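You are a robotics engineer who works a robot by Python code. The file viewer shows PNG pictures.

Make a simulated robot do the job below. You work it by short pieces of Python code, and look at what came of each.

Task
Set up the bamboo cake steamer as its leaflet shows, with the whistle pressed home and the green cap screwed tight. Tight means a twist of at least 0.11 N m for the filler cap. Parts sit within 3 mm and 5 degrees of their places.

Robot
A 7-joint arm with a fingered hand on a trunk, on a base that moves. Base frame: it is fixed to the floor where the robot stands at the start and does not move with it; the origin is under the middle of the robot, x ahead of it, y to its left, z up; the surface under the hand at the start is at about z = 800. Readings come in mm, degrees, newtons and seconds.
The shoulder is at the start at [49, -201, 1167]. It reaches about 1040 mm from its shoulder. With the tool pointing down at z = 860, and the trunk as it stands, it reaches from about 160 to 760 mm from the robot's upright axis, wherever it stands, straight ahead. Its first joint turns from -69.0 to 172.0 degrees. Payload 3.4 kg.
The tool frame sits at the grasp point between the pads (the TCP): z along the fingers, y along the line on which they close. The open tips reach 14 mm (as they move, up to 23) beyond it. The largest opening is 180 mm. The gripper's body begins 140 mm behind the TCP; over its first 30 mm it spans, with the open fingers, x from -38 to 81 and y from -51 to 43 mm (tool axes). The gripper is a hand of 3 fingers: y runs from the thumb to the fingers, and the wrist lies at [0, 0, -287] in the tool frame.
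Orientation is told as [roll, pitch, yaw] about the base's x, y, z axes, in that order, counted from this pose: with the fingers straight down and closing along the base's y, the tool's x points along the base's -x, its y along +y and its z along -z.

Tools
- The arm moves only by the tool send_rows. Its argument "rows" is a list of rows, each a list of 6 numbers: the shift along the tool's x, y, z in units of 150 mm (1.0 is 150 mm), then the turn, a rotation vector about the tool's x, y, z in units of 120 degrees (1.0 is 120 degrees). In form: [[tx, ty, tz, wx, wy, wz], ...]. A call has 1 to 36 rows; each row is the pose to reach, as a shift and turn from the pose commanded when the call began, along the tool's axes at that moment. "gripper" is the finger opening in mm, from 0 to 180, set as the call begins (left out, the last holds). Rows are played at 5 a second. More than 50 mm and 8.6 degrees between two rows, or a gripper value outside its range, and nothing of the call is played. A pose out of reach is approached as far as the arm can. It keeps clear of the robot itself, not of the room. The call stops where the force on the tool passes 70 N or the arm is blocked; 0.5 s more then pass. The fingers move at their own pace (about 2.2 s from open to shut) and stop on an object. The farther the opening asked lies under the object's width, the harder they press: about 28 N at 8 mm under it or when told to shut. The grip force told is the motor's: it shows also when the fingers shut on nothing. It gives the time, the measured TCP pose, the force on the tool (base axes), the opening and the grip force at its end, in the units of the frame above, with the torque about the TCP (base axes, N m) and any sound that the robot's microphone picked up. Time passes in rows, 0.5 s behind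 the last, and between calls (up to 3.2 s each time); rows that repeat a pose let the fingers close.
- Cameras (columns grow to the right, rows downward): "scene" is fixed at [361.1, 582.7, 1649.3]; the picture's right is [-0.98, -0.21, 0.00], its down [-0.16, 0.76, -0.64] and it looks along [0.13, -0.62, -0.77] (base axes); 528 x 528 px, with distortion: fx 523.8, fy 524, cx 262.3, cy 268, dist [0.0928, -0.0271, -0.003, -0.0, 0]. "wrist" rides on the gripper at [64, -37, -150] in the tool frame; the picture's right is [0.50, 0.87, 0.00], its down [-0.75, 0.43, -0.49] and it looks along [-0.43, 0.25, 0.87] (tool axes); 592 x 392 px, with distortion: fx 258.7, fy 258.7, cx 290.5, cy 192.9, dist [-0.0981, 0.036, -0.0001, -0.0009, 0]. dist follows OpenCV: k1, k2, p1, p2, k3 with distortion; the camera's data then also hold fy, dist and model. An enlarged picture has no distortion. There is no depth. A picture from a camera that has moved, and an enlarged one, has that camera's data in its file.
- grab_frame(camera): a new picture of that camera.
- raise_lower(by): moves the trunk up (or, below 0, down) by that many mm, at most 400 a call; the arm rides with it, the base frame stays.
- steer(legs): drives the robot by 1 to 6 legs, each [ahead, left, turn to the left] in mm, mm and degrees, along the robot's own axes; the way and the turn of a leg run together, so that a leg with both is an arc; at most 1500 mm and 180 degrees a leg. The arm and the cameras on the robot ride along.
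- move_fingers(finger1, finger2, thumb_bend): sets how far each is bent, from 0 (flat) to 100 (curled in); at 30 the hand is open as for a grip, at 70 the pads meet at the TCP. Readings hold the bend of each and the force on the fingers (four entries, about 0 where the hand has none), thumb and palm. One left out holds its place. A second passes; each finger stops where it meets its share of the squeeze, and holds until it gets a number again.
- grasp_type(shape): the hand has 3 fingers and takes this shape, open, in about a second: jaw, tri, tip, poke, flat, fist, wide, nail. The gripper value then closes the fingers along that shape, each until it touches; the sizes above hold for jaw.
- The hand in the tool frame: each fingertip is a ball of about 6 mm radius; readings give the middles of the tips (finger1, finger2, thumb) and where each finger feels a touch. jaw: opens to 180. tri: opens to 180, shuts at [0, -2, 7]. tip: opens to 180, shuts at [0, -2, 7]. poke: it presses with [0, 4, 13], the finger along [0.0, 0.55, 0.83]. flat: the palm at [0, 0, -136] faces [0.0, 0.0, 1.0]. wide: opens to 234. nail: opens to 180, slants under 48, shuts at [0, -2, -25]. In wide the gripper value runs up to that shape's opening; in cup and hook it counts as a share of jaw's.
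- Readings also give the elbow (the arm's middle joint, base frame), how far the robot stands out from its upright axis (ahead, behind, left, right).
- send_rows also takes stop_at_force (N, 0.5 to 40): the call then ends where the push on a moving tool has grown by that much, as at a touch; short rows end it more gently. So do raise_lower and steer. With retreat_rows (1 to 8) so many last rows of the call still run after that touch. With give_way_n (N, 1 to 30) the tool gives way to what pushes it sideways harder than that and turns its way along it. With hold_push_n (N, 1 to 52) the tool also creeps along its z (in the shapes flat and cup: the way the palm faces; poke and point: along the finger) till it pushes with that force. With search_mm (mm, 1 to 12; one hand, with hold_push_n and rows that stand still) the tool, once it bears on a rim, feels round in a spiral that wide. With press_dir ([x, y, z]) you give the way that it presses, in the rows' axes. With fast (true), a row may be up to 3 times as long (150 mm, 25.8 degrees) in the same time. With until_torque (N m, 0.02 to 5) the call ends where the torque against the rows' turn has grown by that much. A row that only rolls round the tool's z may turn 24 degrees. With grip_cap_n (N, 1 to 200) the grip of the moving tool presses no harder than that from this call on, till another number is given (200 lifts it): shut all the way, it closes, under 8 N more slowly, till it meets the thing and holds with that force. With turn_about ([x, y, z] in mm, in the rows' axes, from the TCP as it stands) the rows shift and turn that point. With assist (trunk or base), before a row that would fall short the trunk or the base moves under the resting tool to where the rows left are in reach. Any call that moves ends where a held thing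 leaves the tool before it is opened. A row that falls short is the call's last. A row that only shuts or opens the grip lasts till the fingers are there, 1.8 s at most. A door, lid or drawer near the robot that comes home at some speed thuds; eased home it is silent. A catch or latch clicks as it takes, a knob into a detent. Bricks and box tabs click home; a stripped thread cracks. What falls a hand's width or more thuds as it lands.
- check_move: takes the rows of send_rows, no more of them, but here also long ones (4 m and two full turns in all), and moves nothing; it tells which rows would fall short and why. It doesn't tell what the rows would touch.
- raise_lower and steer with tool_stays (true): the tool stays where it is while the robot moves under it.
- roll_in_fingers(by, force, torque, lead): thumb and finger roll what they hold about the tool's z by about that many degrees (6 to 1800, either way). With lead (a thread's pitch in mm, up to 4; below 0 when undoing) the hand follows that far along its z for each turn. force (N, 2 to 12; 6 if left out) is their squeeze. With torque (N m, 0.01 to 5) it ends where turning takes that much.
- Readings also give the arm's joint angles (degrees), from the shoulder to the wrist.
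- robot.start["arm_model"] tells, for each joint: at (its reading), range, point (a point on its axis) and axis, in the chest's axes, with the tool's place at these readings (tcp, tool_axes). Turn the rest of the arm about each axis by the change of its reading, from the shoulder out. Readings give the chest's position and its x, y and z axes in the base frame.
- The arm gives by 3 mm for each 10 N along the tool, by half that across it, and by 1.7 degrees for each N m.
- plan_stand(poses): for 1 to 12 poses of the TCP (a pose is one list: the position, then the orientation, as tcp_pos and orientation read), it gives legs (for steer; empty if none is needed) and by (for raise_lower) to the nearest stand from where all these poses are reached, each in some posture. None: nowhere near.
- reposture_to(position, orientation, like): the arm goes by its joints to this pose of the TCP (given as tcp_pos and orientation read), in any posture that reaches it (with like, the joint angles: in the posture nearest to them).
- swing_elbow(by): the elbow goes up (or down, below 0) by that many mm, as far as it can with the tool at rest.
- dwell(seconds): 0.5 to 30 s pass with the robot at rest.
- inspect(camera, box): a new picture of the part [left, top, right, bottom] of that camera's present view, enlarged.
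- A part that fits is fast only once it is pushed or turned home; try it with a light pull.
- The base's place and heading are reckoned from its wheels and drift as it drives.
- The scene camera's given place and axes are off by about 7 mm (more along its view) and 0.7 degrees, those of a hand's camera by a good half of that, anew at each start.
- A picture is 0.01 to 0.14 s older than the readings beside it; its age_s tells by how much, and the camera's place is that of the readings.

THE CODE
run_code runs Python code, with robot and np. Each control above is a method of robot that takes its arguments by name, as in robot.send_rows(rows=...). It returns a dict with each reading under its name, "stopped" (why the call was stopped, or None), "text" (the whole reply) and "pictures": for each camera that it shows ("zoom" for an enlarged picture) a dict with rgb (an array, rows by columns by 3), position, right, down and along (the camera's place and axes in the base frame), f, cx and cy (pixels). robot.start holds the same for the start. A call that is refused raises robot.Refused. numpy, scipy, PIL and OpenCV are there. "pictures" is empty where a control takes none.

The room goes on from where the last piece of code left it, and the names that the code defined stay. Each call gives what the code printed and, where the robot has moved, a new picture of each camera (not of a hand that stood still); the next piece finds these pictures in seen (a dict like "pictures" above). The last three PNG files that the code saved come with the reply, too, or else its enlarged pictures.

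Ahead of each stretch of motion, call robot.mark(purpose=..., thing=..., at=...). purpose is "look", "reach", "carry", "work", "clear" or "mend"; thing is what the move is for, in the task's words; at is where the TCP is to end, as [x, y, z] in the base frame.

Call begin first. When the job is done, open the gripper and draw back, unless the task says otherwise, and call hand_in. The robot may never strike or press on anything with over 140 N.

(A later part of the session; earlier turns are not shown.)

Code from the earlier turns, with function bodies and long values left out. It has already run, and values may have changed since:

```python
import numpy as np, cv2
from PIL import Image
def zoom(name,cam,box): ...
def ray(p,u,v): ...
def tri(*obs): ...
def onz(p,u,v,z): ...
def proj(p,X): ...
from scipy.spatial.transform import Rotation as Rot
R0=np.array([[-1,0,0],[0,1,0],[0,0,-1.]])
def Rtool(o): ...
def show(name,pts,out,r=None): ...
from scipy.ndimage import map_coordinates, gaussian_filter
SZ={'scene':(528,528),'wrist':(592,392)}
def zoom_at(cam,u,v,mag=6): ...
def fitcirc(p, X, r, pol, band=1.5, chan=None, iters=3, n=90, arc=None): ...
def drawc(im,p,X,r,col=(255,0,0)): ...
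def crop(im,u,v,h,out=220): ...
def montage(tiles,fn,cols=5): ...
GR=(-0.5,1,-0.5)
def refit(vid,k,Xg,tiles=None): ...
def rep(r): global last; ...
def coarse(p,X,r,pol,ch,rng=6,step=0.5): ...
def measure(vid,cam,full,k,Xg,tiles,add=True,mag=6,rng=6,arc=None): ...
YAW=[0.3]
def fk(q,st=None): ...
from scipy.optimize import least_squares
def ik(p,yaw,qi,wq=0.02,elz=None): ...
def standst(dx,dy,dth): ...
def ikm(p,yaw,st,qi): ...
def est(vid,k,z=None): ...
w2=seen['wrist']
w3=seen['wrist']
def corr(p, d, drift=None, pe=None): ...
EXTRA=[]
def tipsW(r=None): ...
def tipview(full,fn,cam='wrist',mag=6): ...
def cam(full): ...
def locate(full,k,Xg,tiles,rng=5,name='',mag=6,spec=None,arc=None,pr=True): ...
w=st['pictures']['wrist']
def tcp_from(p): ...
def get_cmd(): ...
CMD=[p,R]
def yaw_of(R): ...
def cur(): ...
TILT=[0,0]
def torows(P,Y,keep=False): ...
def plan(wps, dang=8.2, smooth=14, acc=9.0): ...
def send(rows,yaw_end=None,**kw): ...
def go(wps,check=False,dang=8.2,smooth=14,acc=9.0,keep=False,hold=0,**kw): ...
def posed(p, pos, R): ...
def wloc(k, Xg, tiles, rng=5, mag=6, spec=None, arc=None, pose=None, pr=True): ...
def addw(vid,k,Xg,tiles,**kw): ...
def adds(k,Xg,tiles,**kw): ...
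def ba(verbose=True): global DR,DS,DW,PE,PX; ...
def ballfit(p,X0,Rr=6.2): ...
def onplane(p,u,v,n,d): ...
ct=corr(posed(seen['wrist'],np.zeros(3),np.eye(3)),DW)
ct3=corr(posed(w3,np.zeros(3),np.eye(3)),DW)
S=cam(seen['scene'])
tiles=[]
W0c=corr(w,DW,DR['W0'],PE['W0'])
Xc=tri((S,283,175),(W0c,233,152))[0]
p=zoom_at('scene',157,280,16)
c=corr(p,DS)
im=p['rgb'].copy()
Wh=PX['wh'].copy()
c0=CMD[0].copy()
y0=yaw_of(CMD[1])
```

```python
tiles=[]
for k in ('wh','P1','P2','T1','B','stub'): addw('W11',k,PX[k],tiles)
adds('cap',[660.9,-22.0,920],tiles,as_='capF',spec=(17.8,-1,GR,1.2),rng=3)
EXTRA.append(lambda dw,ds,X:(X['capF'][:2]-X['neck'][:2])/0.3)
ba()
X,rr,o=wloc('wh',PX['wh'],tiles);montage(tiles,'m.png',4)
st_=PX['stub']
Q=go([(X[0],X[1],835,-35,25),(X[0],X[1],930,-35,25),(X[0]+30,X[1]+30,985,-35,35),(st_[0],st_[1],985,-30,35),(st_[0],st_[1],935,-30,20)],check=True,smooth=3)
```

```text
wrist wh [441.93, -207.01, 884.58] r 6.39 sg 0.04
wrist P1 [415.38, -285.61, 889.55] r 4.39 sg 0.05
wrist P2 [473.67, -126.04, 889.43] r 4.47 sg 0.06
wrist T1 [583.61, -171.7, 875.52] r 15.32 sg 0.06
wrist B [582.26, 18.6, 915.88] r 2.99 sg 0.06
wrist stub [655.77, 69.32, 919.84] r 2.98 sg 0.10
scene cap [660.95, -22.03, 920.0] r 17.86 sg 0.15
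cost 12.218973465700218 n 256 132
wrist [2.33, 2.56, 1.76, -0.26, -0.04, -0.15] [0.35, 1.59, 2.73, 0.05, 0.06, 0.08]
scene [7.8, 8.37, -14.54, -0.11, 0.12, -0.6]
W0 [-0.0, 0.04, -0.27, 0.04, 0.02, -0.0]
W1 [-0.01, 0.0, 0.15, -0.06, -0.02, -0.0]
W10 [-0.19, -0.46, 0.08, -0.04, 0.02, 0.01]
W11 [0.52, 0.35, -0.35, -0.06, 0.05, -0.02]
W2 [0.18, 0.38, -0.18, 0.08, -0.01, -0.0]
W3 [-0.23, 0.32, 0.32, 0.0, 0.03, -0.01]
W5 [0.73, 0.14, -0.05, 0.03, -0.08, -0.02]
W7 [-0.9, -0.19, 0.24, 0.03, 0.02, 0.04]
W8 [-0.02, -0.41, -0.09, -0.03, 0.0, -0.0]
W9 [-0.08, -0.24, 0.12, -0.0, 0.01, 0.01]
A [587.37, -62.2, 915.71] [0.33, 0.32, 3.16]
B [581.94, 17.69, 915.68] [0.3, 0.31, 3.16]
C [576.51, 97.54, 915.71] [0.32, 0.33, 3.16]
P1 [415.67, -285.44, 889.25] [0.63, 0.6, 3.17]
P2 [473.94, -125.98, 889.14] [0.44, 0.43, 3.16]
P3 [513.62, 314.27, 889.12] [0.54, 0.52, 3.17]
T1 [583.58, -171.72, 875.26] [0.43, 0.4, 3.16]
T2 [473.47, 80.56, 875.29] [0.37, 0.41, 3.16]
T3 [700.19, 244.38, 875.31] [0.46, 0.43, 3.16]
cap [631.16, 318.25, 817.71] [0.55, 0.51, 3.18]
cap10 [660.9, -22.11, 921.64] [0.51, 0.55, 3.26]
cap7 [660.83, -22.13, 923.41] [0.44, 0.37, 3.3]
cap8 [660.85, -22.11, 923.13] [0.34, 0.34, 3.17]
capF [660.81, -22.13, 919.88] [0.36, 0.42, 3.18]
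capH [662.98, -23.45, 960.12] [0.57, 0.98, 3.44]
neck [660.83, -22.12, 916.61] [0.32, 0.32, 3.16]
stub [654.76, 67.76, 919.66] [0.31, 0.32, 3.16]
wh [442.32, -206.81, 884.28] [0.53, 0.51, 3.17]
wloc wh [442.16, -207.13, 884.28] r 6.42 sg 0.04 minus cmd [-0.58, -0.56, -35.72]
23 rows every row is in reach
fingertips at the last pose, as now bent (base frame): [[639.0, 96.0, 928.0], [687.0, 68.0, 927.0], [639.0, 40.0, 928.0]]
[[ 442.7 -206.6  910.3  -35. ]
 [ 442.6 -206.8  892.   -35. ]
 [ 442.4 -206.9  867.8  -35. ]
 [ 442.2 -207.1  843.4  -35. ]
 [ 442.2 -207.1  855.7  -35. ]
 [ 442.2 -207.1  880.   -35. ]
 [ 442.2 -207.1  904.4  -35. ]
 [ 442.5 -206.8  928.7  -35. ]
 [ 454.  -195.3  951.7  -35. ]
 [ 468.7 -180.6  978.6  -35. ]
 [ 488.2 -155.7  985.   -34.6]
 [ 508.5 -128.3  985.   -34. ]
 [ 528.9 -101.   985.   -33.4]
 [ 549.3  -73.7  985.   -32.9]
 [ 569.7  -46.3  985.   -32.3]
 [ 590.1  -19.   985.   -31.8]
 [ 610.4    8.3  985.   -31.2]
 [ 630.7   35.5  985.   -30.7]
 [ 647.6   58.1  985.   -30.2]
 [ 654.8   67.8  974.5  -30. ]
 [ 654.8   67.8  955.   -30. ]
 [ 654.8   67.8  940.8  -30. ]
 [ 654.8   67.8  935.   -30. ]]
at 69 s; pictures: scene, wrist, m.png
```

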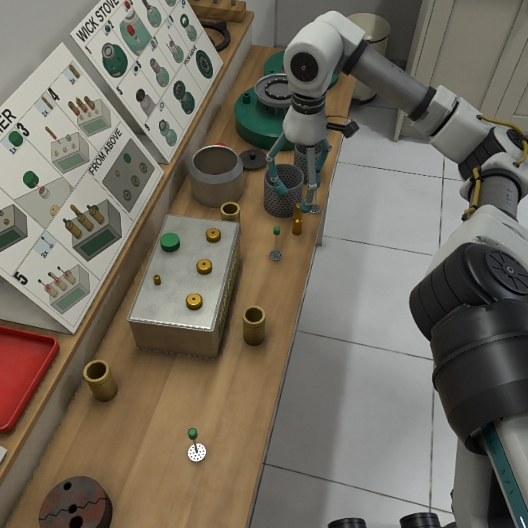

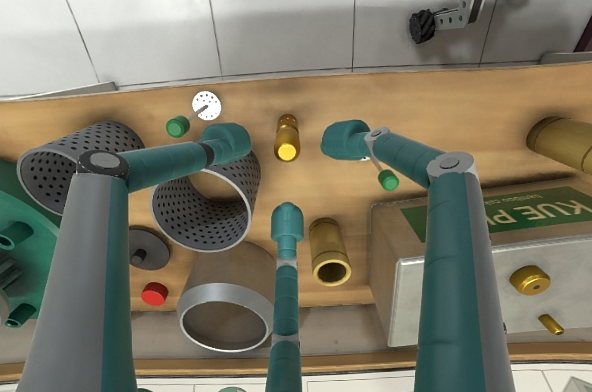

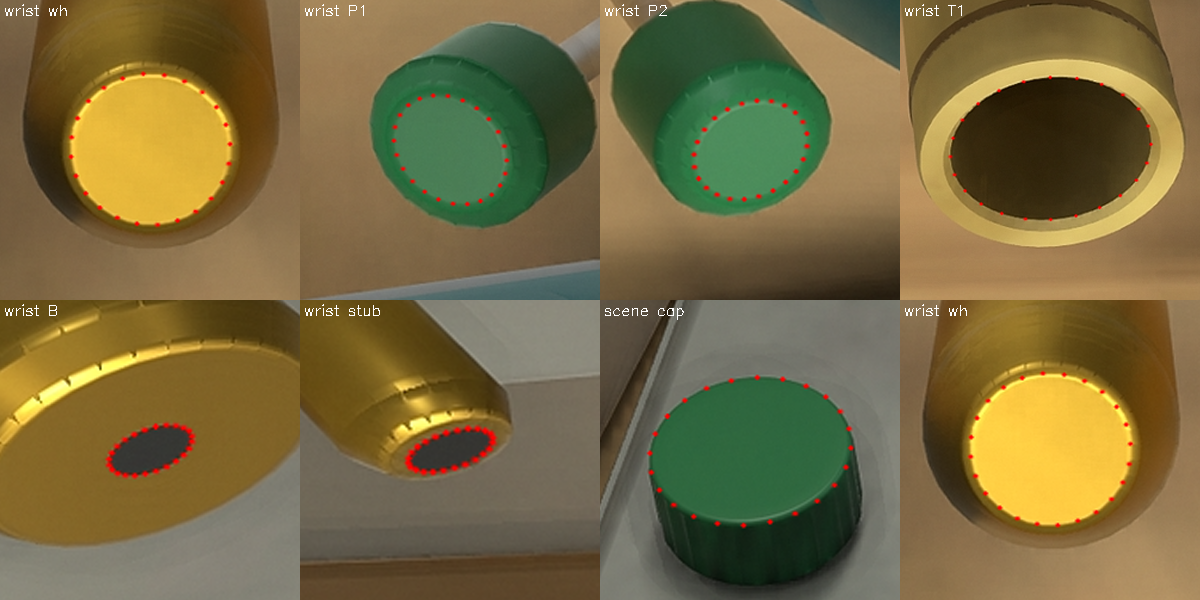

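```python
robot.mark(purpose='reach',thing='whistle',at=[X[0],X[1],836])
r=go([(X[0],X[1],836,-35,8)],gripper=44)
tiles=[];X2,rr,o=wloc('wh',PX['wh'],tiles,mag=4);montage(tiles,'m.png',1)
```

```text
stopped None; clock 72.1; tcp_pos [441.4, -205.7, 837.4]; orientation [0.1, 0.2, -35.0]; contact_force [0.5, 0.4, 0.6]; moment [-0.01, -0.02, -0.02]; finger_gap 44.0; gripper_force 0.0; finger forces [0.0, 0.0, 0.1, 0.0, 0.0, 0.0]; fingertips [[25.0, 14.3, 6.8], [-24.0, 14.5, 6.7], [-0.5, -28.5, 7.3]]; joint angles [-57.3, 50.0, 79.8, 99.9, -105.3, 103.1, 111.6]; elbow [94.0, -153.8, 1056.5]; robot x, y, heading [80.3, 380.4, 17.1]; 
  >> ["joints allow a turn about the tool's z of: [60.0, -280.0]"]
cmd [442.2, -207.1, 836.0] [0.0, 0.0, -35.0] rows 11
wloc wh [442.3, -207.44, 884.28] r 6.57 sg 0.24 minus cmd [0.14, -0.31, 48.28]
at 72 s; pictures: scene, wrist, m.png
```

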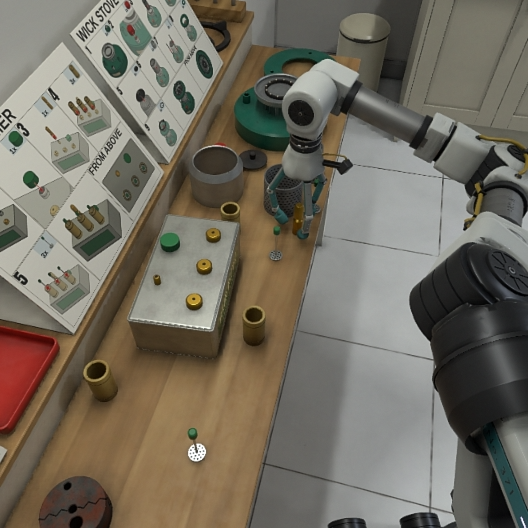

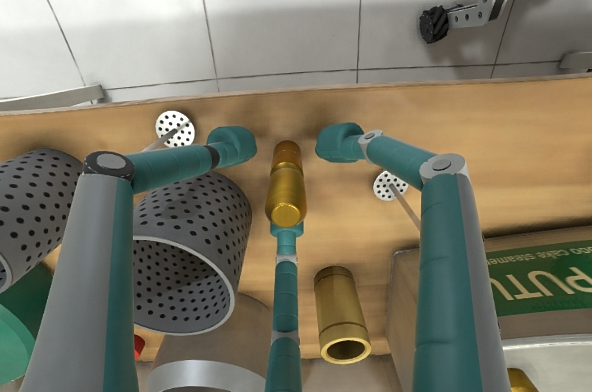

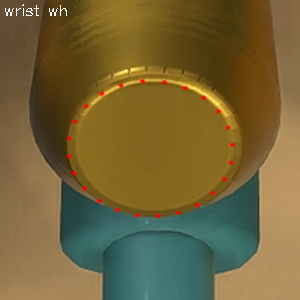

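```python
r=send([[0]*6]*2,gripper=10)
tiles=[];Xa,rr,o1=wloc('wh',PX['wh'],tiles,mag=4)
Xb,rr,o2=locate(seen['scene'],'wh',PX['wh'],tiles,rng=3)
p=zoom_at('wrist',287,180,3);tiles.append(cv2.resize(p['rgb'][:,100:493],(300,300)))
montage(tiles,'m.png',3)
```

```text
stopped None; clock 73.4; tcp_pos [442.9, -205.4, 837.5]; orientation [0.1, 0.2, -35.0]; contact_force [0.0, -0.1, -0.2]; moment [-0.01, 0.04, 0.0]; finger_gap 20.1; gripper_force 27.6; finger forces [26.5, 25.5, 0.0, 0.1, 27.0, 0.1]; fingertips [[11.7, 7.9, 7.0], [-11.5, 7.1, 6.7], [0.1, -12.7, 5.0]]; joint angles [-57.3, 50.0, 79.7, 99.8, -105.3, 103.0, 111.6]; elbow [94.0, -153.8, 1056.5]; robot x, y, heading [80.3, 380.4, 17.1]; 
  >> ['mean force: [-0.03, 0.06, -0.03]', 'touch: [[9.0, 6.8, 7.2], [-8.9, 6.3, 6.8], [0.0, -9.5, 5.1]]', "joints allow a turn about the tool's z of: [60.0, -280.0]"]
cmd [442.2, -207.1, 836.0] [0.0, 0.0, -35.0] rows 2
wloc wh [446.31, -201.51, 884.28] r 6.43 sg 0.31 minus cmd [4.15, 5.62, 48.28]
scene wh [445.71, -202.58, 884.28] r 6.83 sg 0.30
at 73 s; pictures: scene, wrist, m.png
```

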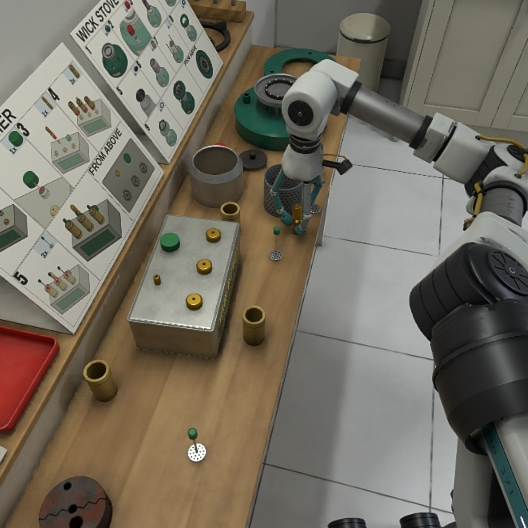

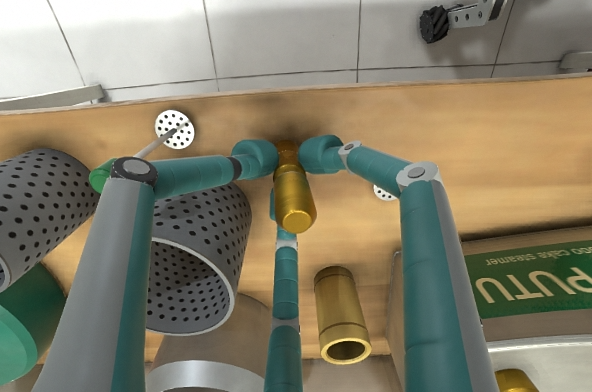

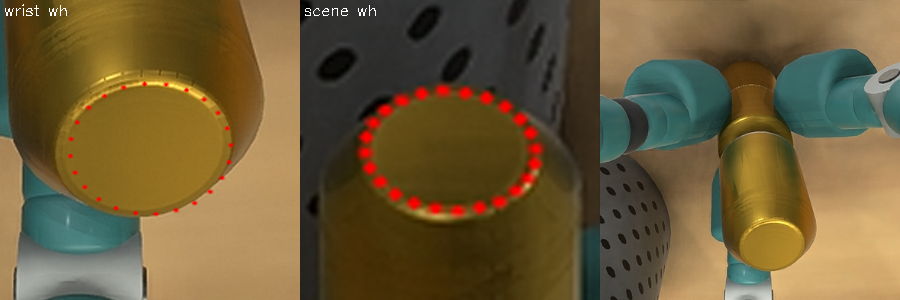

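```python
def axis_of(x): 
    a=np.array([np.tan(np.radians(x[3])),np.tan(np.radians(x[4])),1.]);return a/np.linalg.norm(a)
def model_pts(M,x,c):
    # x: reference point (3), lean toward +x, +y (deg). returns params for 3D points and outward partner points
    a=axis_of(x);e=c['position']-x[:3];out=[]
    for it in M:
        if it[0]=='ring':
            _,s_,r,part,n=it[:5];C=x[:3]+a*s_;e=c['position']-C;e1=e-a*(e@a);e1/=np.linalg.norm(e1);e2=np.cross(a,e1)
            th={'full':np.linspace(0,360,n,endpoint=False),'near':np.linspace(-80,80,n),'far':np.linspace(100,260,n)}[part]
            for t in np.radians(th):
                d=e1*np.cos(t)+e2*np.sin(t);out.append((C+r*d,-e1*np.sin(t)+e2*np.cos(t),d))
        else:
            _,s0,s1,r,n=it[:5]
            for s_ in np.linspace(s0,s1,n):
                C=x[:3]+a*s_;e=c['position']-C;e1=e-a*(e@a);D=np.linalg.norm(e1);e1/=D;e2=np.cross(a,e1);ct_=r/D
                for sg in (1,-1):
                    d=e1*ct_+sg*e2*np.sqrt(1-ct_**2);out.append((C+r*d,a,d))
    return np.array(out)
def pj(c,P):
    Q=P-c['position'];z=Q@c['along'];return np.stack([c['cx']+c['f']*(Q@c['right'])/z,c['cy']+c['f']*(Q@c['down'])/z],-1),z
def notfinger(col): return ~((col[:,2]>col[:,0]+12)&(col[:,2]>0.8*col[:,1]))
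def gold(col): return (col[:,0]>col[:,2]*1.35+4)
def fitbody(views,x0,bands=(2.5,1.5,0.9,0.6,0.6),prior=None,fn=None,ok=notfinger):
    # views: [(corrected zoom picture, model)]
    x=np.array(x0,float);ims=[gaussian_filter(c['rgb'].astype(float),(0.9,0.9,0)) for c,M in views]
    for band in bands:
        meas=[]
        for (c,M),im in zip(views,ims):
            mp=model_pts(M,x,c);uv,z=pj(c,mp[:,0]);t=pj(c,mp[:,0]+0.1*mp[:,1])[0]-uv;nn=np.c_[-t[:,1],t[:,0]];nn/=np.linalg.norm(nn,axis=1)[:,None]
            nn*=np.sign(((pj(c,mp[:,0]+0.1*mp[:,2])[0]-uv)*nn).sum(1)+1e-9)[:,None]
            sc=c['f']/z;ss=np.linspace(-band,band,41);S_=uv[:,None]+nn[:,None]*(ss[None,:,None]*sc[:,None,None])
            I=np.stack([map_coordinates(im[...,k],[S_[...,1],S_[...,0]],order=1,mode='nearest') for k in range(3)],-1)
            G=np.linalg.norm(np.gradient(I,axis=1),axis=2)/(ss[1]-ss[0]);k=(G*np.exp(-(ss/band)**2*0.5)).argmax(1);i=np.arange(len(k))
            E=S_[i,k];inn=E-nn*0.7*sc[:,None];col=np.stack([map_coordinates(im[...,j],[inn[:,1],inn[:,0]],order=1,mode='nearest') for j in range(3)],-1)
            H,W=im.shape[:2];wt=np.clip(G[i,k]/25,0,1)*(k>0)*(k<40)*ok(col)*(E[:,0]>1)*(E[:,0]<W-2)*(E[:,1]>1)*(E[:,1]<H-2)
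            meas.append((E,nn,sc,wt))
        def f(xx):
            R_=[]
            for (c,M),(E,nn,sc,wt) in zip(views,meas):
                R_.append(wt*((pj(c,model_pts(M,xx,c)[:,0])[0]-E)*nn).sum(1)/sc/max(0.12,band*0.15))
            if prior is not None: R_.append(np.atleast_1d(prior(xx)))
            R_.append((xx-x0)/np.array([10,10,10,15,15]))
            return np.concatenate(R_)
        r=least_squares(f,x,loss='cauchy',max_nfev=20);x=r.x
    sd=np.sqrt(np.diag(np.linalg.inv(r.jac.T@r.jac)))
    if fn:
        T=[]
        for (c,M),(E,nn,sc,wt) in zip(views,meas):
            im=c['rgb'].copy();uv=pj(c,model_pts(M,x,c)[:,0])[0]
            for (u,v),w_ in zip(uv,wt): cv2.circle(im,(int(u*16),int(v*16)),16,(255,0,0) if w_>0.3 else (0,0,255),-1,cv2.LINE_AA,4)
            T.append(cv2.resize(im,(int(im.shape[1]*528/im.shape[0]),528),interpolation=cv2.INTER_CUBIC))
        Image.fromarray(np.hstack(T)).save(fn)
    return x,sd
def zoom_on(camn,pts,margin=1.25,pose=None,pe=None):
    full=seen[camn];D=DW if camn=='wrist' else DS
    mk=(lambda p:corr(posed(p,*pose),D,None,pe)) if (pose is not None and camn=='wrist') else (lambda p:corr(p,D,None,pe))
    uv=np.array([proj(mk(full),P) for P in pts]);lo,hi=uv.min(0),uv.max(0);W,H=SZ[camn]
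    mag=min(6,W/((hi[0]-lo[0]+16)*margin),H/((hi[1]-lo[1]+16)*margin))
    return mk(zoom_at(camn,*(lo+hi)/2,mag))
# whistle: reference = centre of its foot
MWH=[('ring',83.7,6.45,'full',30),('side',52,77,10.0,10),('side',3,35,10.0,12),('ring',0.3,9.9,'near',16),('ring',19,10,'near',12)]
b=np.array([442.5,-206.5,800.6]);tp_=np.array([446,-202,884.3])
vw=zoom_on('wrist',[b,tp_],1.35);vs=zoom_on('scene',[b,tp_])
x,sd=fitbody([(vw,MWH),(vs,MWH)],[*b,2.4,3.2],fn='m.png',ok=gold);print(x.round(2).tolist(),sd.round(2).tolist())
```

```text
[441.85, -206.4, 803.77, 2.7, 4.59] [0.05, 0.07, 0.05, 0.05, 0.06]
at 73 s; pictures: m.png
```

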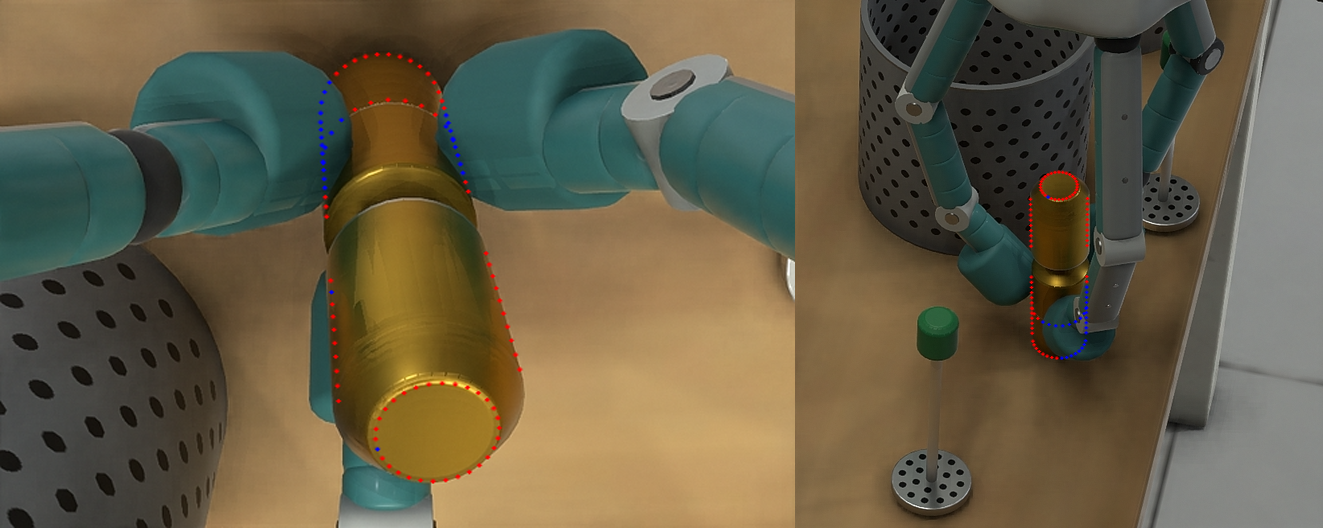

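```python
def torows(P,Y,keep=False):
    p0,Rc,y0=cur();rows=[];n=len(P)
    v0=(Rot.from_matrix(Rc@R0.T)*Rot.from_euler('z',-y0,degrees=True)).as_rotvec();v1=v0 if keep else np.radians([TILT[0],TILT[1],0])
    for i,(p,y) in enumerate(zip(P,Y)):
        a=np.clip((i+1-0.2*n)/max(0.6*n,1),0,1) if n>5 else (i+1)/n
        Rd=(Rot.from_rotvec(v0+(v1-v0)*a)*Rot.from_euler('z',y,degrees=True)).as_matrix()@R0
        ang=-(y-y0);rv=Rot.from_matrix(Rc.T@Rd).as_rotvec();a=np.linalg.norm(rv)
        if a>1e-6:
            ax=rv/a;rv=min([ax*(a+2*np.pi*k) for k in (-2,-1,0,1)],key=lambda v:abs(v[2]-np.radians(ang)))
        rows.append([float(x) for x in np.r_[Rc.T@(np.array(p)-p0)/150,np.degrees(rv)/120]])
    return rows
def yaw_of(R):
    q=Rot.from_matrix(R@R0.T).as_quat();y=np.degrees(2*np.arctan2(q[2],q[3]));return y+360*round((YAW[0]-y)/360)
def Rof(tilt,yaw): return (Rot.from_rotvec(np.radians([tilt[0],tilt[1],0]))*Rot.from_euler('z',yaw,degrees=True)).as_matrix()@R0
def upright(a_t,yaw):
    a=Rof([0,0],yaw)@a_t;v=np.cross(a,[0,0,1.]);s_=np.linalg.norm(v);return list(np.degrees(v/max(s_,1e-9)*np.arcsin(s_))[:2])
a_t=CMD[1].T@axis_of(x);f_t=CMD[1].T@(x[:3]-CMD[0])
TILT[:]=upright(a_t,-35);Rn=Rof(TILT,-35);t=PX['stub']+[0,0,12]-Rn@f_t;print(TILT,t)
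c0=CMD[0]
robot.mark(purpose='carry',thing='whistle',at=[float(v) for v in t])
r=go([(c0[0],c0[1],890,-35,12),(c0[0],c0[1],945,-35,22),(c0[0]+35,c0[1]+45,990,-35,30),(t[0]-10,t[1]-12,990,-35,32),(t[0],t[1],980,-35,14),(t[0],t[1],t[2],-35,8)],smooth=8)
```

```text
[np.float64(4.59020719293765), np.float64(-2.694165098702883)] [653.6  64.5 963.7]
stopped None; clock 78.5; tcp_pos [653.7, 65.3, 964.6]; orientation [5.1, 0.5, -34.9]; contact_force [-0.8, 0.0, 0.6]; moment [0.03, 0.01, 0.0]; finger_gap 20.2; gripper_force 28.0; finger forces [28.4, 26.8, 0.0, 0.1, 24.9, 0.0]; fingertips [[11.7, 7.9, 7.0], [-10.4, 6.9, 6.3], [0.1, -12.7, 5.0]]; joint angles [-60.4, 93.0, 78.6, 98.2, -84.6, 97.5, 153.9]; elbow [347.2, -147.0, 1177.8]; robot x, y, heading [80.3, 380.4, 17.1]; 
  >> ['touch: [[10.0, 5.7, 6.8], [-9.2, 6.4, 6.2], [-0.3, -9.1, 4.4]]', "joints allow a turn about the tool's z of: [10.0, -320.0]"]
cmd [653.6, 64.5, 963.7] [5.31, 0.43, -34.98] rows 23
at 78 s; pictures: scene, wrist
```

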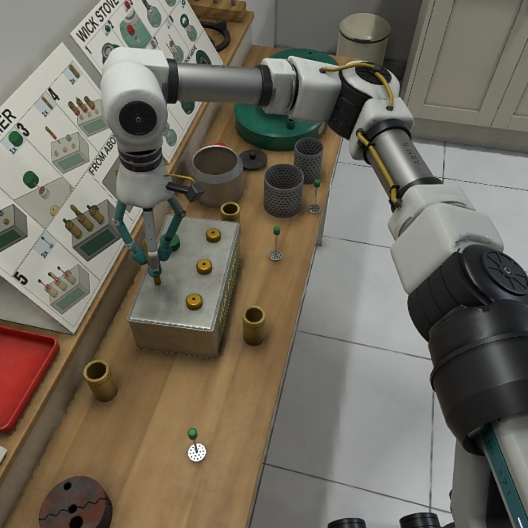

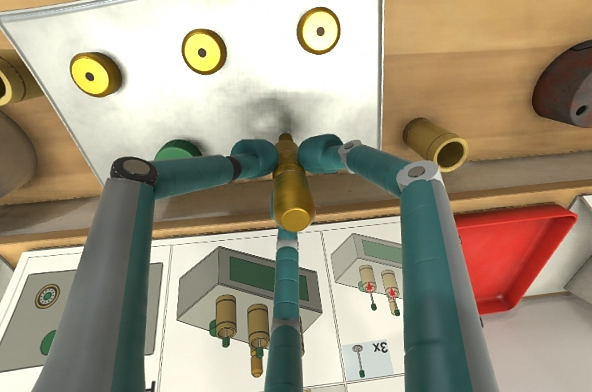

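```python
tiles=[]
for k in ('A','B','C','T3'): addw('W12',k,PX[k],tiles)
ba(False);print(PE['W12'].round(2),PX['stub'])
b=CMD[0]+CMD[1]@f_t;tp_=b+[0,0,84]
vw=zoom_on('wrist',[b-[0,0,30],tp_],1.3,pe=PE['W12']);vs=zoom_on('scene',[b-[0,0,30],tp_])
x,sd=fitbody([(vw,MWH),(vs,MWH)],[*b,0,0],fn='m.png',ok=gold);print(x.round(2).tolist(),sd.round(2).tolist(),'offset',(PX['stub']-x[:3]).round(2))
x1,sd=fitbody([(vw,MWH)],x,ok=gold,bands=(0.9,0.6));print(x1.round(2).tolist(),sd.round(2).tolist())
```

```text
wrist A [587.03, -62.19, 915.71] r 2.96 sg 0.03
wrist B [581.71, 17.6, 915.68] r 2.96 sg 0.03
wrist C [576.41, 97.33, 915.71] r 2.95 sg 0.03
wrist T3 [699.87, 243.55, 875.31] r 15.25 sg 0.04
[ 0.1  0.   0.3  0.  -0.   0.1] [654.8  67.8 919.5]
[653.97, 65.94, 930.17, 0.08, 0.01] [0.06, 0.08, 0.12, 0.06, 0.08] offset [  0.8   1.8 -10.7]
[652.47, 65.87, 934.52, -1.35, -0.44] [0.13, 0.07, 0.35, 0.1, 0.07]
at 78 s; pictures: m.png
```

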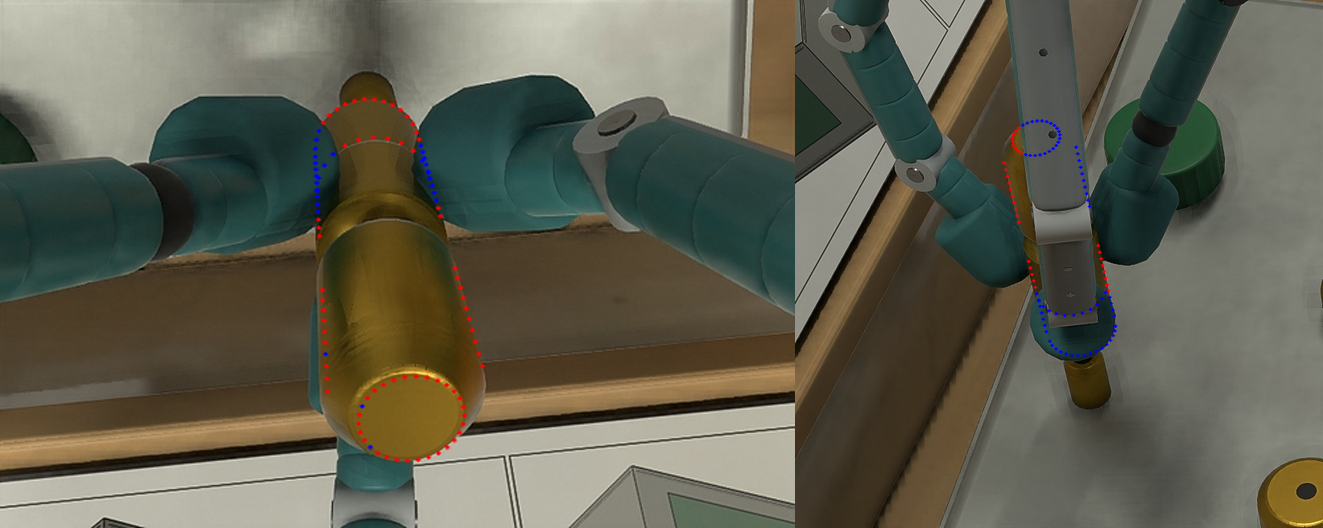

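```python
d=PX['stub']-x[:3];t=CMD[0]+[d[0],d[1],0];zhome=CMD[0][2]-(x[2]-901);print(t,zhome)
robot.mark(purpose='carry',thing='whistle',at=[t[0],t[1],zhome])
r=go([(t[0],t[1],t[2]-4,-35,2.5),(t[0],t[1],zhome-1,-35,3)],smooth=2,keep=True,stop_at_force=6)
```

```text
[654.3  66.3 963.7] 934.5421540151183
stopped None; clock 81.1; tcp_pos [655.3, 67.8, 936.0]; orientation [5.1, 0.5, -34.9]; contact_force [-0.5, 0.6, 2.4]; moment [-0.03, 0.01, 0.0]; finger_gap 19.6; gripper_force 28.1; finger forces [29.4, 26.8, 0.0, 0.0, 24.8, 0.0]; fingertips [[11.7, 7.1, 6.7], [-10.4, 6.9, 6.3], [0.2, -12.6, 5.4]]; joint angles [-62.4, 92.5, 75.6, 98.9, -85.5, 92.9, 153.8]; elbow [345.3, -147.5, 1178.1]; robot x, y, heading [80.3, 380.4, 17.1]; 
  >> ['touch: [[8.3, 6.0, 5.9], [-9.0, 6.4, 5.7], [0.1, -10.0, 5.5]]', "joints allow a turn about the tool's z of: [20.0, -320.0]"]
cmd [654.3, 66.3, 934.4] [5.32, 0.42, -34.98] rows 11
at 81 s; pictures: scene, wrist
```

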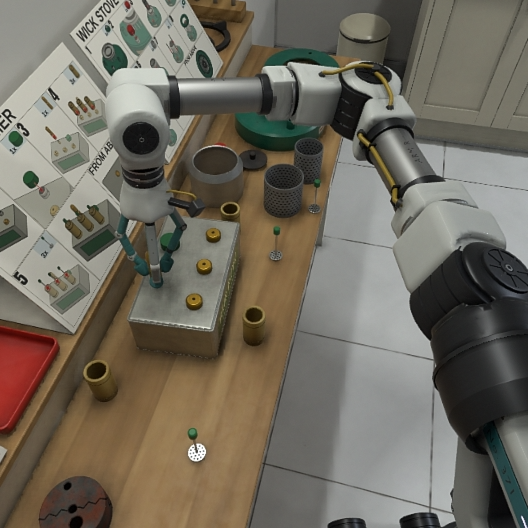

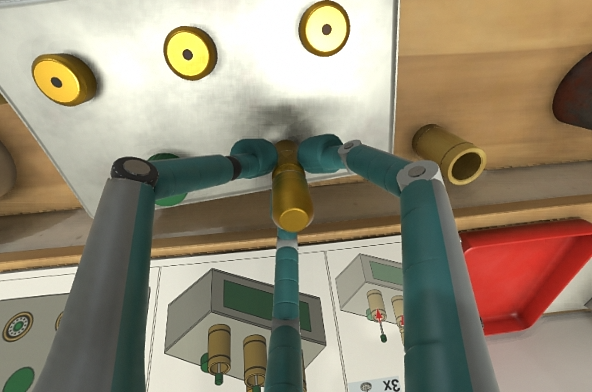

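```python
MWH=[('ring',83.7,6.45,'full',30),('side',52,77,10.1,10),('side',3,35,10.1,12),('ring',0.3,10,'near',16),('ring',19,10.1,'near',12)]
def whfit(vid,fn='m.png'):
    tiles=[]
    for k in ('A','B','C'): addw(vid,k,PX[k],tiles,pr=False)
    ba(False)
    b=np.array([*PX['stub'][:2],902.]);tp_=b+[0,0,84]
    vw=zoom_on('wrist',[b-[0,0,10],tp_],1.3,pe=PE[vid]);vs=zoom_on('scene',[b-[0,0,10],tp_])
    x,sd=fitbody([(vw,MWH),(vs,MWH)],[*b,0,0],fn=fn,ok=gold,prior=lambda x:(x[:2]-PX['stub'][:2])/0.1);print(x.round(2).tolist(),sd.round(2).tolist(),'stub',PX['stub'].round(2).tolist())
    return x
x=whfit('W13','m0.png')
robot.mark(purpose='work',thing='whistle',at=[654.3,66.3,932])
dn=[float(v) for v in CMD[1].T@np.array([0,0,-1.])]
r=send([[0]*6]*10,hold_push_n=25,press_dir=dn)
x=whfit('W14')
```

```text
[654.55, 67.73, 900.45, 0.0, -0.55] [0.05, 0.06, 0.11, 0.05, 0.06] stub [654.76, 67.7, 918.76]
stopped None; clock 83.3; tcp_pos [655.4, 67.0, 932.4]; orientation [5.8, 0.1, -34.9]; contact_force [-1.4, -3.7, 24.8]; moment [-0.03, 0.0, 0.08]; finger_gap 23.4; gripper_force 28.2; finger forces [28.9, 28.8, 0.0, 0.1, 32.4, 0.1]; fingertips [[11.7, 7.1, 6.7], [-10.4, 6.9, 6.3], [0.1, -12.3, 3.7]]; joint angles [-62.4, 92.4, 75.0, 98.8, -85.5, 91.9, 153.4]; elbow [344.8, -147.6, 1173.8]; robot x, y, heading [80.3, 380.3, 17.1]; 
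  >> ['mean force: [-1.0, -3.33, 20.16]', 'touch: [[9.9, 5.6, 6.2], [-9.5, 5.9, 5.7], [-0.3, -10.3, 3.8]]', "joints allow a turn about the tool's z of: [20.0, -320.0]", 'heard: snap']
cmd [654.2, 66.2, 921.9] [5.32, 0.43, -34.98] rows 10
[654.35, 67.66, 900.7, 0.63, 0.31] [0.05, 0.06, 0.09, 0.05, 0.06] stub [654.87, 67.67, 918.97]
at 83 s; pictures: scene, wrist, m0.png, m.png
```

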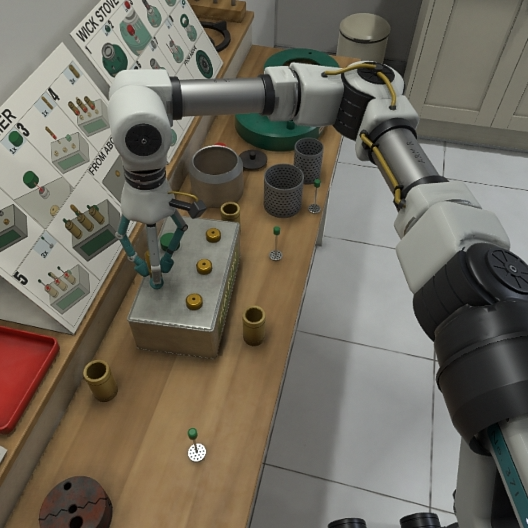

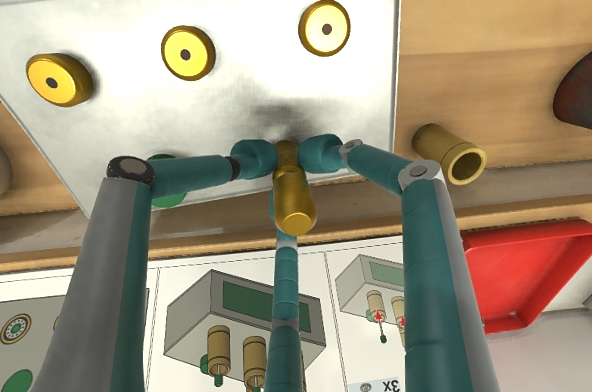

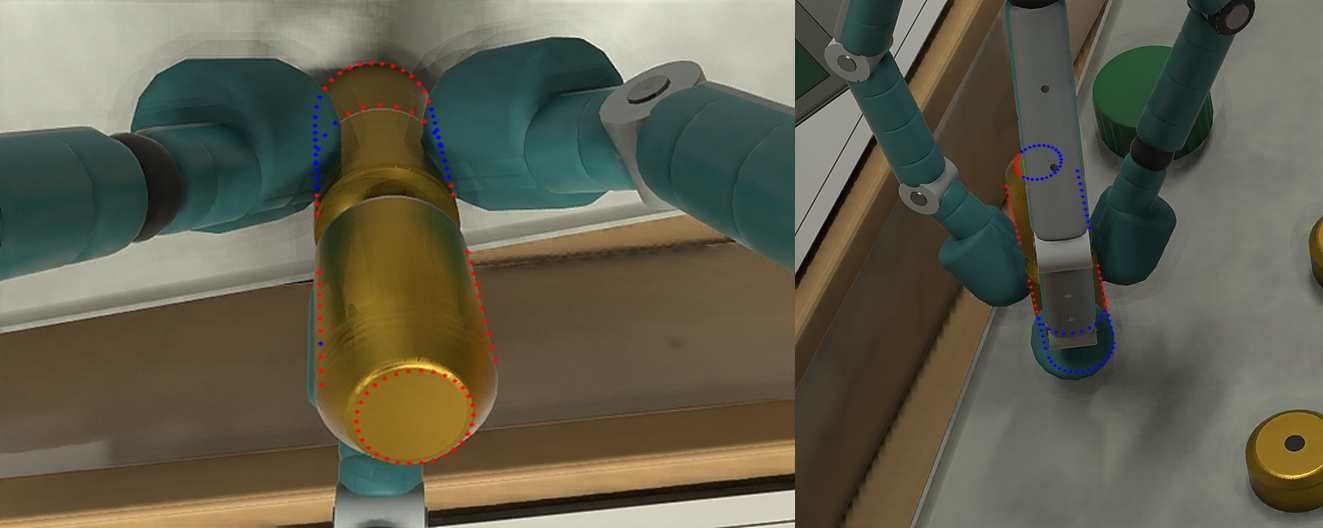

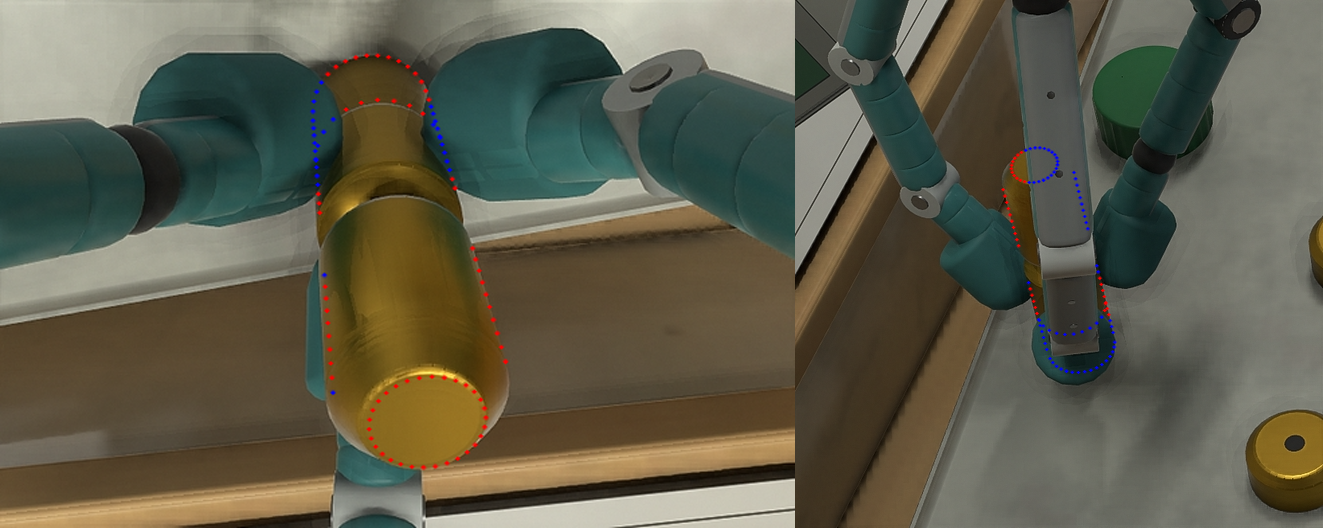

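```python
S=cam(seen['scene']);W2c=corr(w2,DW,None,PE['W2']);W3c=corr(w3,DW,None,PE['W3'])
def grid(c,im,lines):
    for P,col in lines:
        uv=np.array([proj(c,p_) for p_ in P])
        for u,v in uv:
            if abs(u)<3000 and abs(v)<3000: cv2.circle(im,(int(u*16),int(v*16)),20,col,-1,cv2.LINE_AA,4)
    return im
for uv in [(412,100),(410,60),(416,200)]: print('wall foot',onz(W3c,*uv,800.5))
p=zoom_at('scene',85,385,4);c=corr(p,DS);im=p['rgb'].copy()
ys=np.arange(100,420,10)
grid(c,im,[([[740+(y-244)*0.0,y,800.5] for y in ys],(255,0,0)),([[760,y,800.5] for y in ys],(255,255,0)),([[750,y,900] for y in ys],(0,255,255))])
im3=grid(W3c,w3['rgb'].copy(),[([[740,y,800.5] for y in ys],(255,0,0)),([[760,y,800.5] for y in ys],(255,255,0)),([[750,y,900] for y in ys],(0,255,255))])
Image.fromarray(np.hstack([im,cv2.resize(im3,(797,528))])).save('ledge.png')
# tube, reference = centre of its foot
MT=[('ring',75.2,19.3,'full',36),('ring',73.8,15.25,'far',14),('side',10,70,20.2,14),('ring',0.3,20,'near',20)]
b=np.array([*PX['T2'][:2],800.5]);vs=zoom_on('scene',[b-[25,0,10],b+[25,0,85]],1.1);im=vs['rgb'].copy()
for z in range(800,880,10):
    e=vs['position']-b;e[2]=0;e/=np.linalg.norm(e);u,v=proj(vs,b*[1,1,0]+[0,0,z]+20*e);cv2.line(im,(int(u)-8,int(v)),(int(u)+8,int(v)),(255,0,0));cv2.putText(im,str(z),(int(u)+12,int(v)+4),0,0.4,(255,255,255))
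drawc(im,vs,b,20);drawc(im,vs,b+[0,0,75.2],19.5);Image.fromarray(im).save('tube.png');print(PX['T2'])
```

```text
wall foot [770.8 290.9 800.5]
wall foot [773.2 333.4 800.5]
wall foot [764.2 154.1 800.5]
[473.6  80.5 874.6]
at 83 s; pictures: ledge.png, tube.png
```

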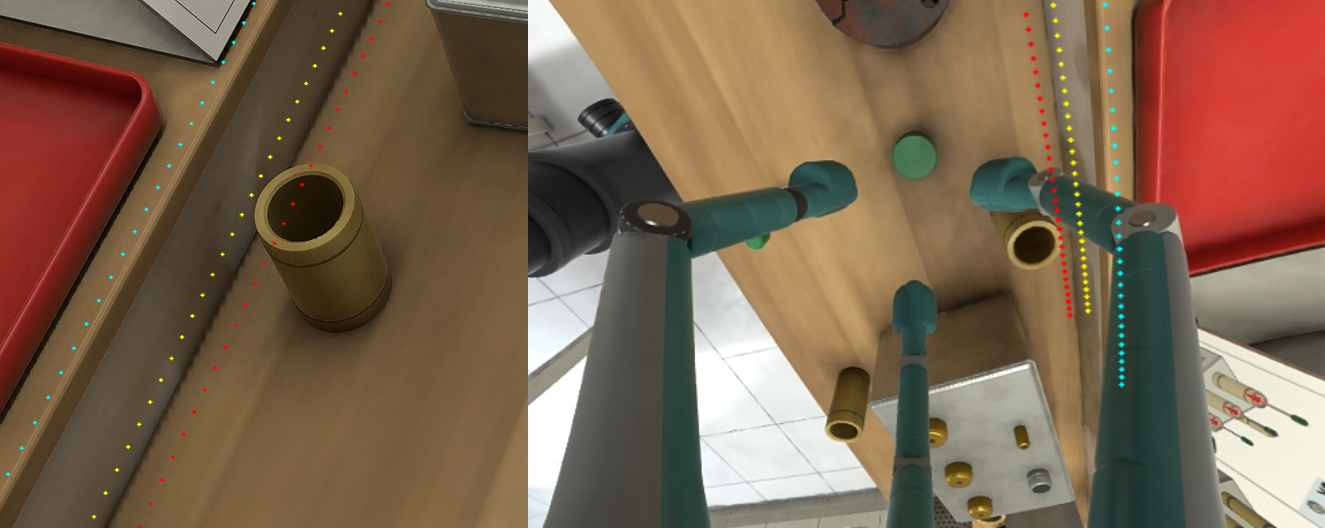

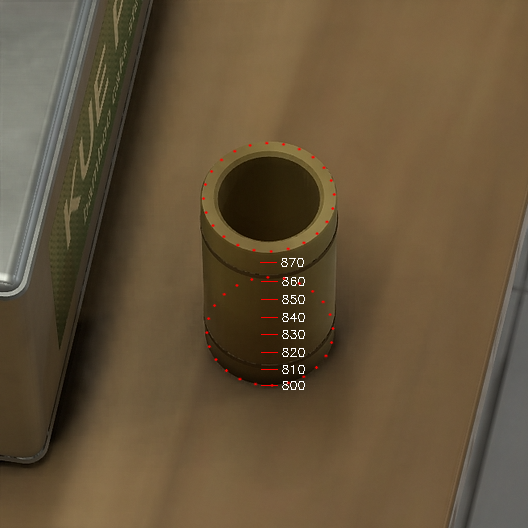

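```python
im=cv2.resize(w3['rgb'][0:200,380:480],None,fx=4,fy=4,interpolation=cv2.INTER_CUBIC)
im2=cv2.resize(w2['rgb'][130:330,130:330],None,fx=4,fy=4,interpolation=cv2.INTER_CUBIC)
Image.fromarray(np.hstack([im,im2])).save('l2.png')
pl=zoom_at('scene',60,380,5);Image.fromarray(pl['rgb']).save('l3.png')
```

```text
at 83 s; pictures: l2.png, l3.png
```

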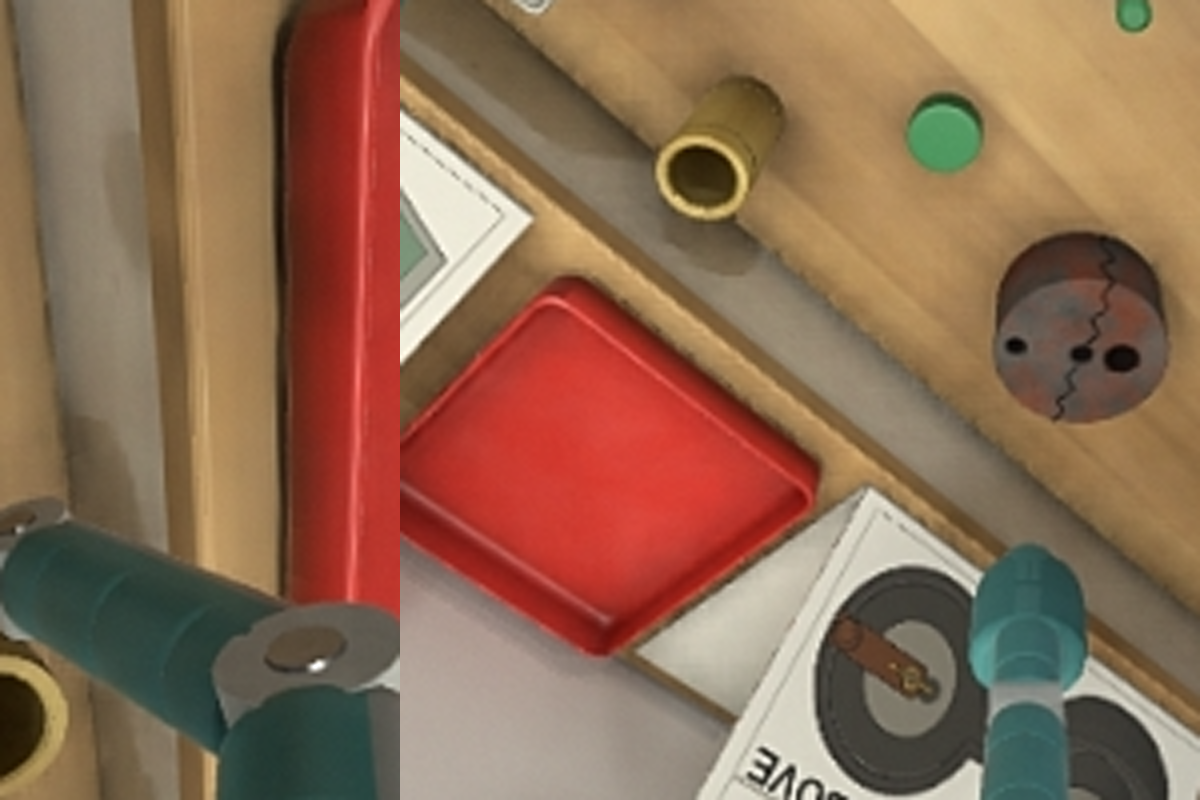

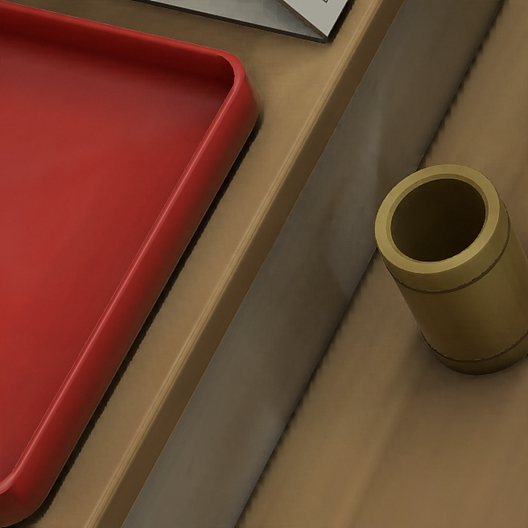

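```python
c=corr(pl,DS)
def plane(c,a,b):
    o,d1=ray(c,*a);_,d2=ray(c,*b);n=np.cross(d1,d2);n/=np.linalg.norm(n);return n,n@o
for nm,(sa,sb),(wa,wb) in (('top edge',((384,0),(92,527)),((380+168/4,0),(380+199/4,550/4))),('wall foot',((506,0),(238,527)),((380+14/4,0),(380+68/4,490/4)))):
    n1,d1=plane(c,sa,sb);n2,d2=plane(W3c,wa,wb)
    print(nm,[np.linalg.solve(np.array([n1,n2,[0,1,0]]),[d1,d2,y]) for y in (200,244,300)])
print([onz(c,*uv,800.5) for uv in ((506,0),(238,527))],[onz(c,*uv,z) for z in (900,915) for uv in ((384,0),(92,527))])
```

```text
top edge [array([748.8, 200. , 885.5]), array([747.2, 244. , 891.2]), array([745.1, 300. , 898.4])]
wall foot [array([749. , 200. , 799.6]), array([751. , 244. , 797.6]), array([753.5, 300. , 795. ])]
[array([746.7, 117.7, 800.5]), array([751.6, 331.7, 800.5])] [array([740.5, 182.6, 900. ]), array([746.5, 371.9, 900. ]), array([732.8, 190.8, 915. ]), array([738.7, 376.3, 915. ])]
at 83 s; pictures: none, as the robot has not moved
```

```python
c0=CMD[0].copy()
robot.mark(purpose='clear',thing='whistle',at=[c0[0],c0[1],1015])
r=go([(c0[0],c0[1],936.5,-35,5)],keep=True)
```

```text
stopped None; clock 84.4; tcp_pos [655.2, 66.4, 933.9]; orientation [5.3, 0.6, -34.9]; contact_force [-1.9, 0.5, -0.5]; moment [0.03, -0.03, 0.04]; finger_gap 23.0; gripper_force 27.9; finger forces [28.4, 26.9, 0.0, 0.1, 28.0, 0.0]; fingertips [[11.7, 7.1, 6.7], [-10.4, 6.9, 6.3], [0.1, -12.3, 3.7]]; joint angles [-61.6, 92.5, 74.8, 98.9, -85.4, 92.8, 153.7]; elbow [345.2, -149.8, 1176.9]; robot x, y, heading [80.3, 380.4, 17.1]; 
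  >> ['touch: [[9.8, 6.3, 6.1], [-9.3, 5.8, 5.1], [-0.4, -8.9, 3.9]]', "joints allow a turn about the tool's z of: [20.0, -320.0]"]
cmd [654.2, 66.2, 936.5] [5.32, 0.43, -34.98] rows 4
at 84 s; pictures: scene, wrist
```

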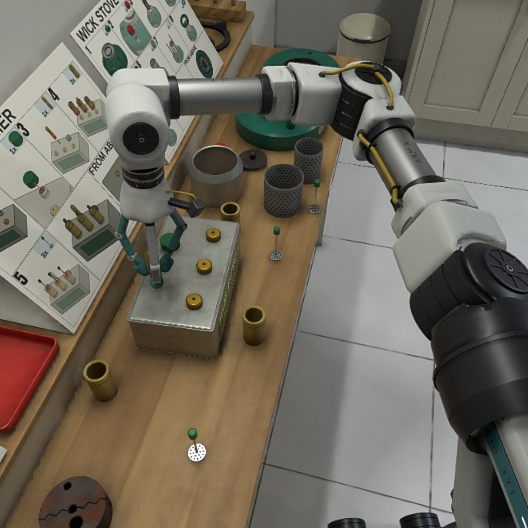

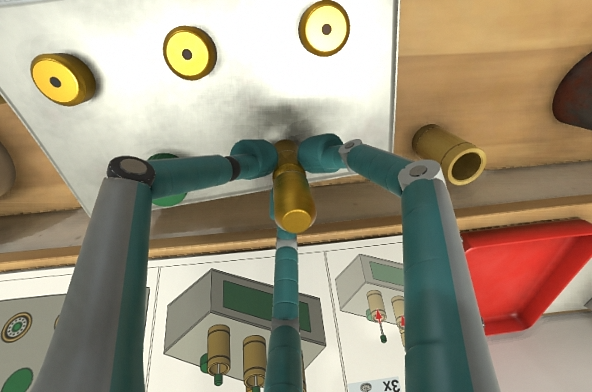

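```python
robot.mark(purpose='work',thing='whistle',at=[c0[0],c0[1],938.5])
r=go([(c0[0],c0[1],938.7,-35,2)],keep=True,hold=2)
```

```text
stopped None; clock 85.3; tcp_pos [655.3, 66.1, 934.4]; orientation [5.3, 0.6, -34.9]; contact_force [-1.3, 2.7, -9.2]; moment [0.07, 0.0, -0.03]; finger_gap 22.7; gripper_force 28.3; finger forces [27.8, 26.0, 0.0, 0.0, 25.9, 0.0]; fingertips [[13.4, 6.6, 6.0], [-10.4, 6.9, 6.3], [0.1, -12.3, 3.7]]; joint angles [-61.5, 92.4, 74.8, 99.0, -85.4, 93.0, 153.7]; elbow [345.2, -149.8, 1176.9]; robot x, y, heading [80.3, 380.4, 17.1]; 
  >> ['mean force: [-1.37, 2.26, -8.28]', 'touch: [[10.2, 4.9, 5.5], [-7.4, 6.4, 6.1], [0.4, -9.0, 4.4]]', "joints allow a turn about the tool's z of: [20.0, -320.0]"]
cmd [654.2, 66.2, 938.7] [5.32, 0.43, -34.98] rows 4
at 85 s; pictures: scene, wrist
```

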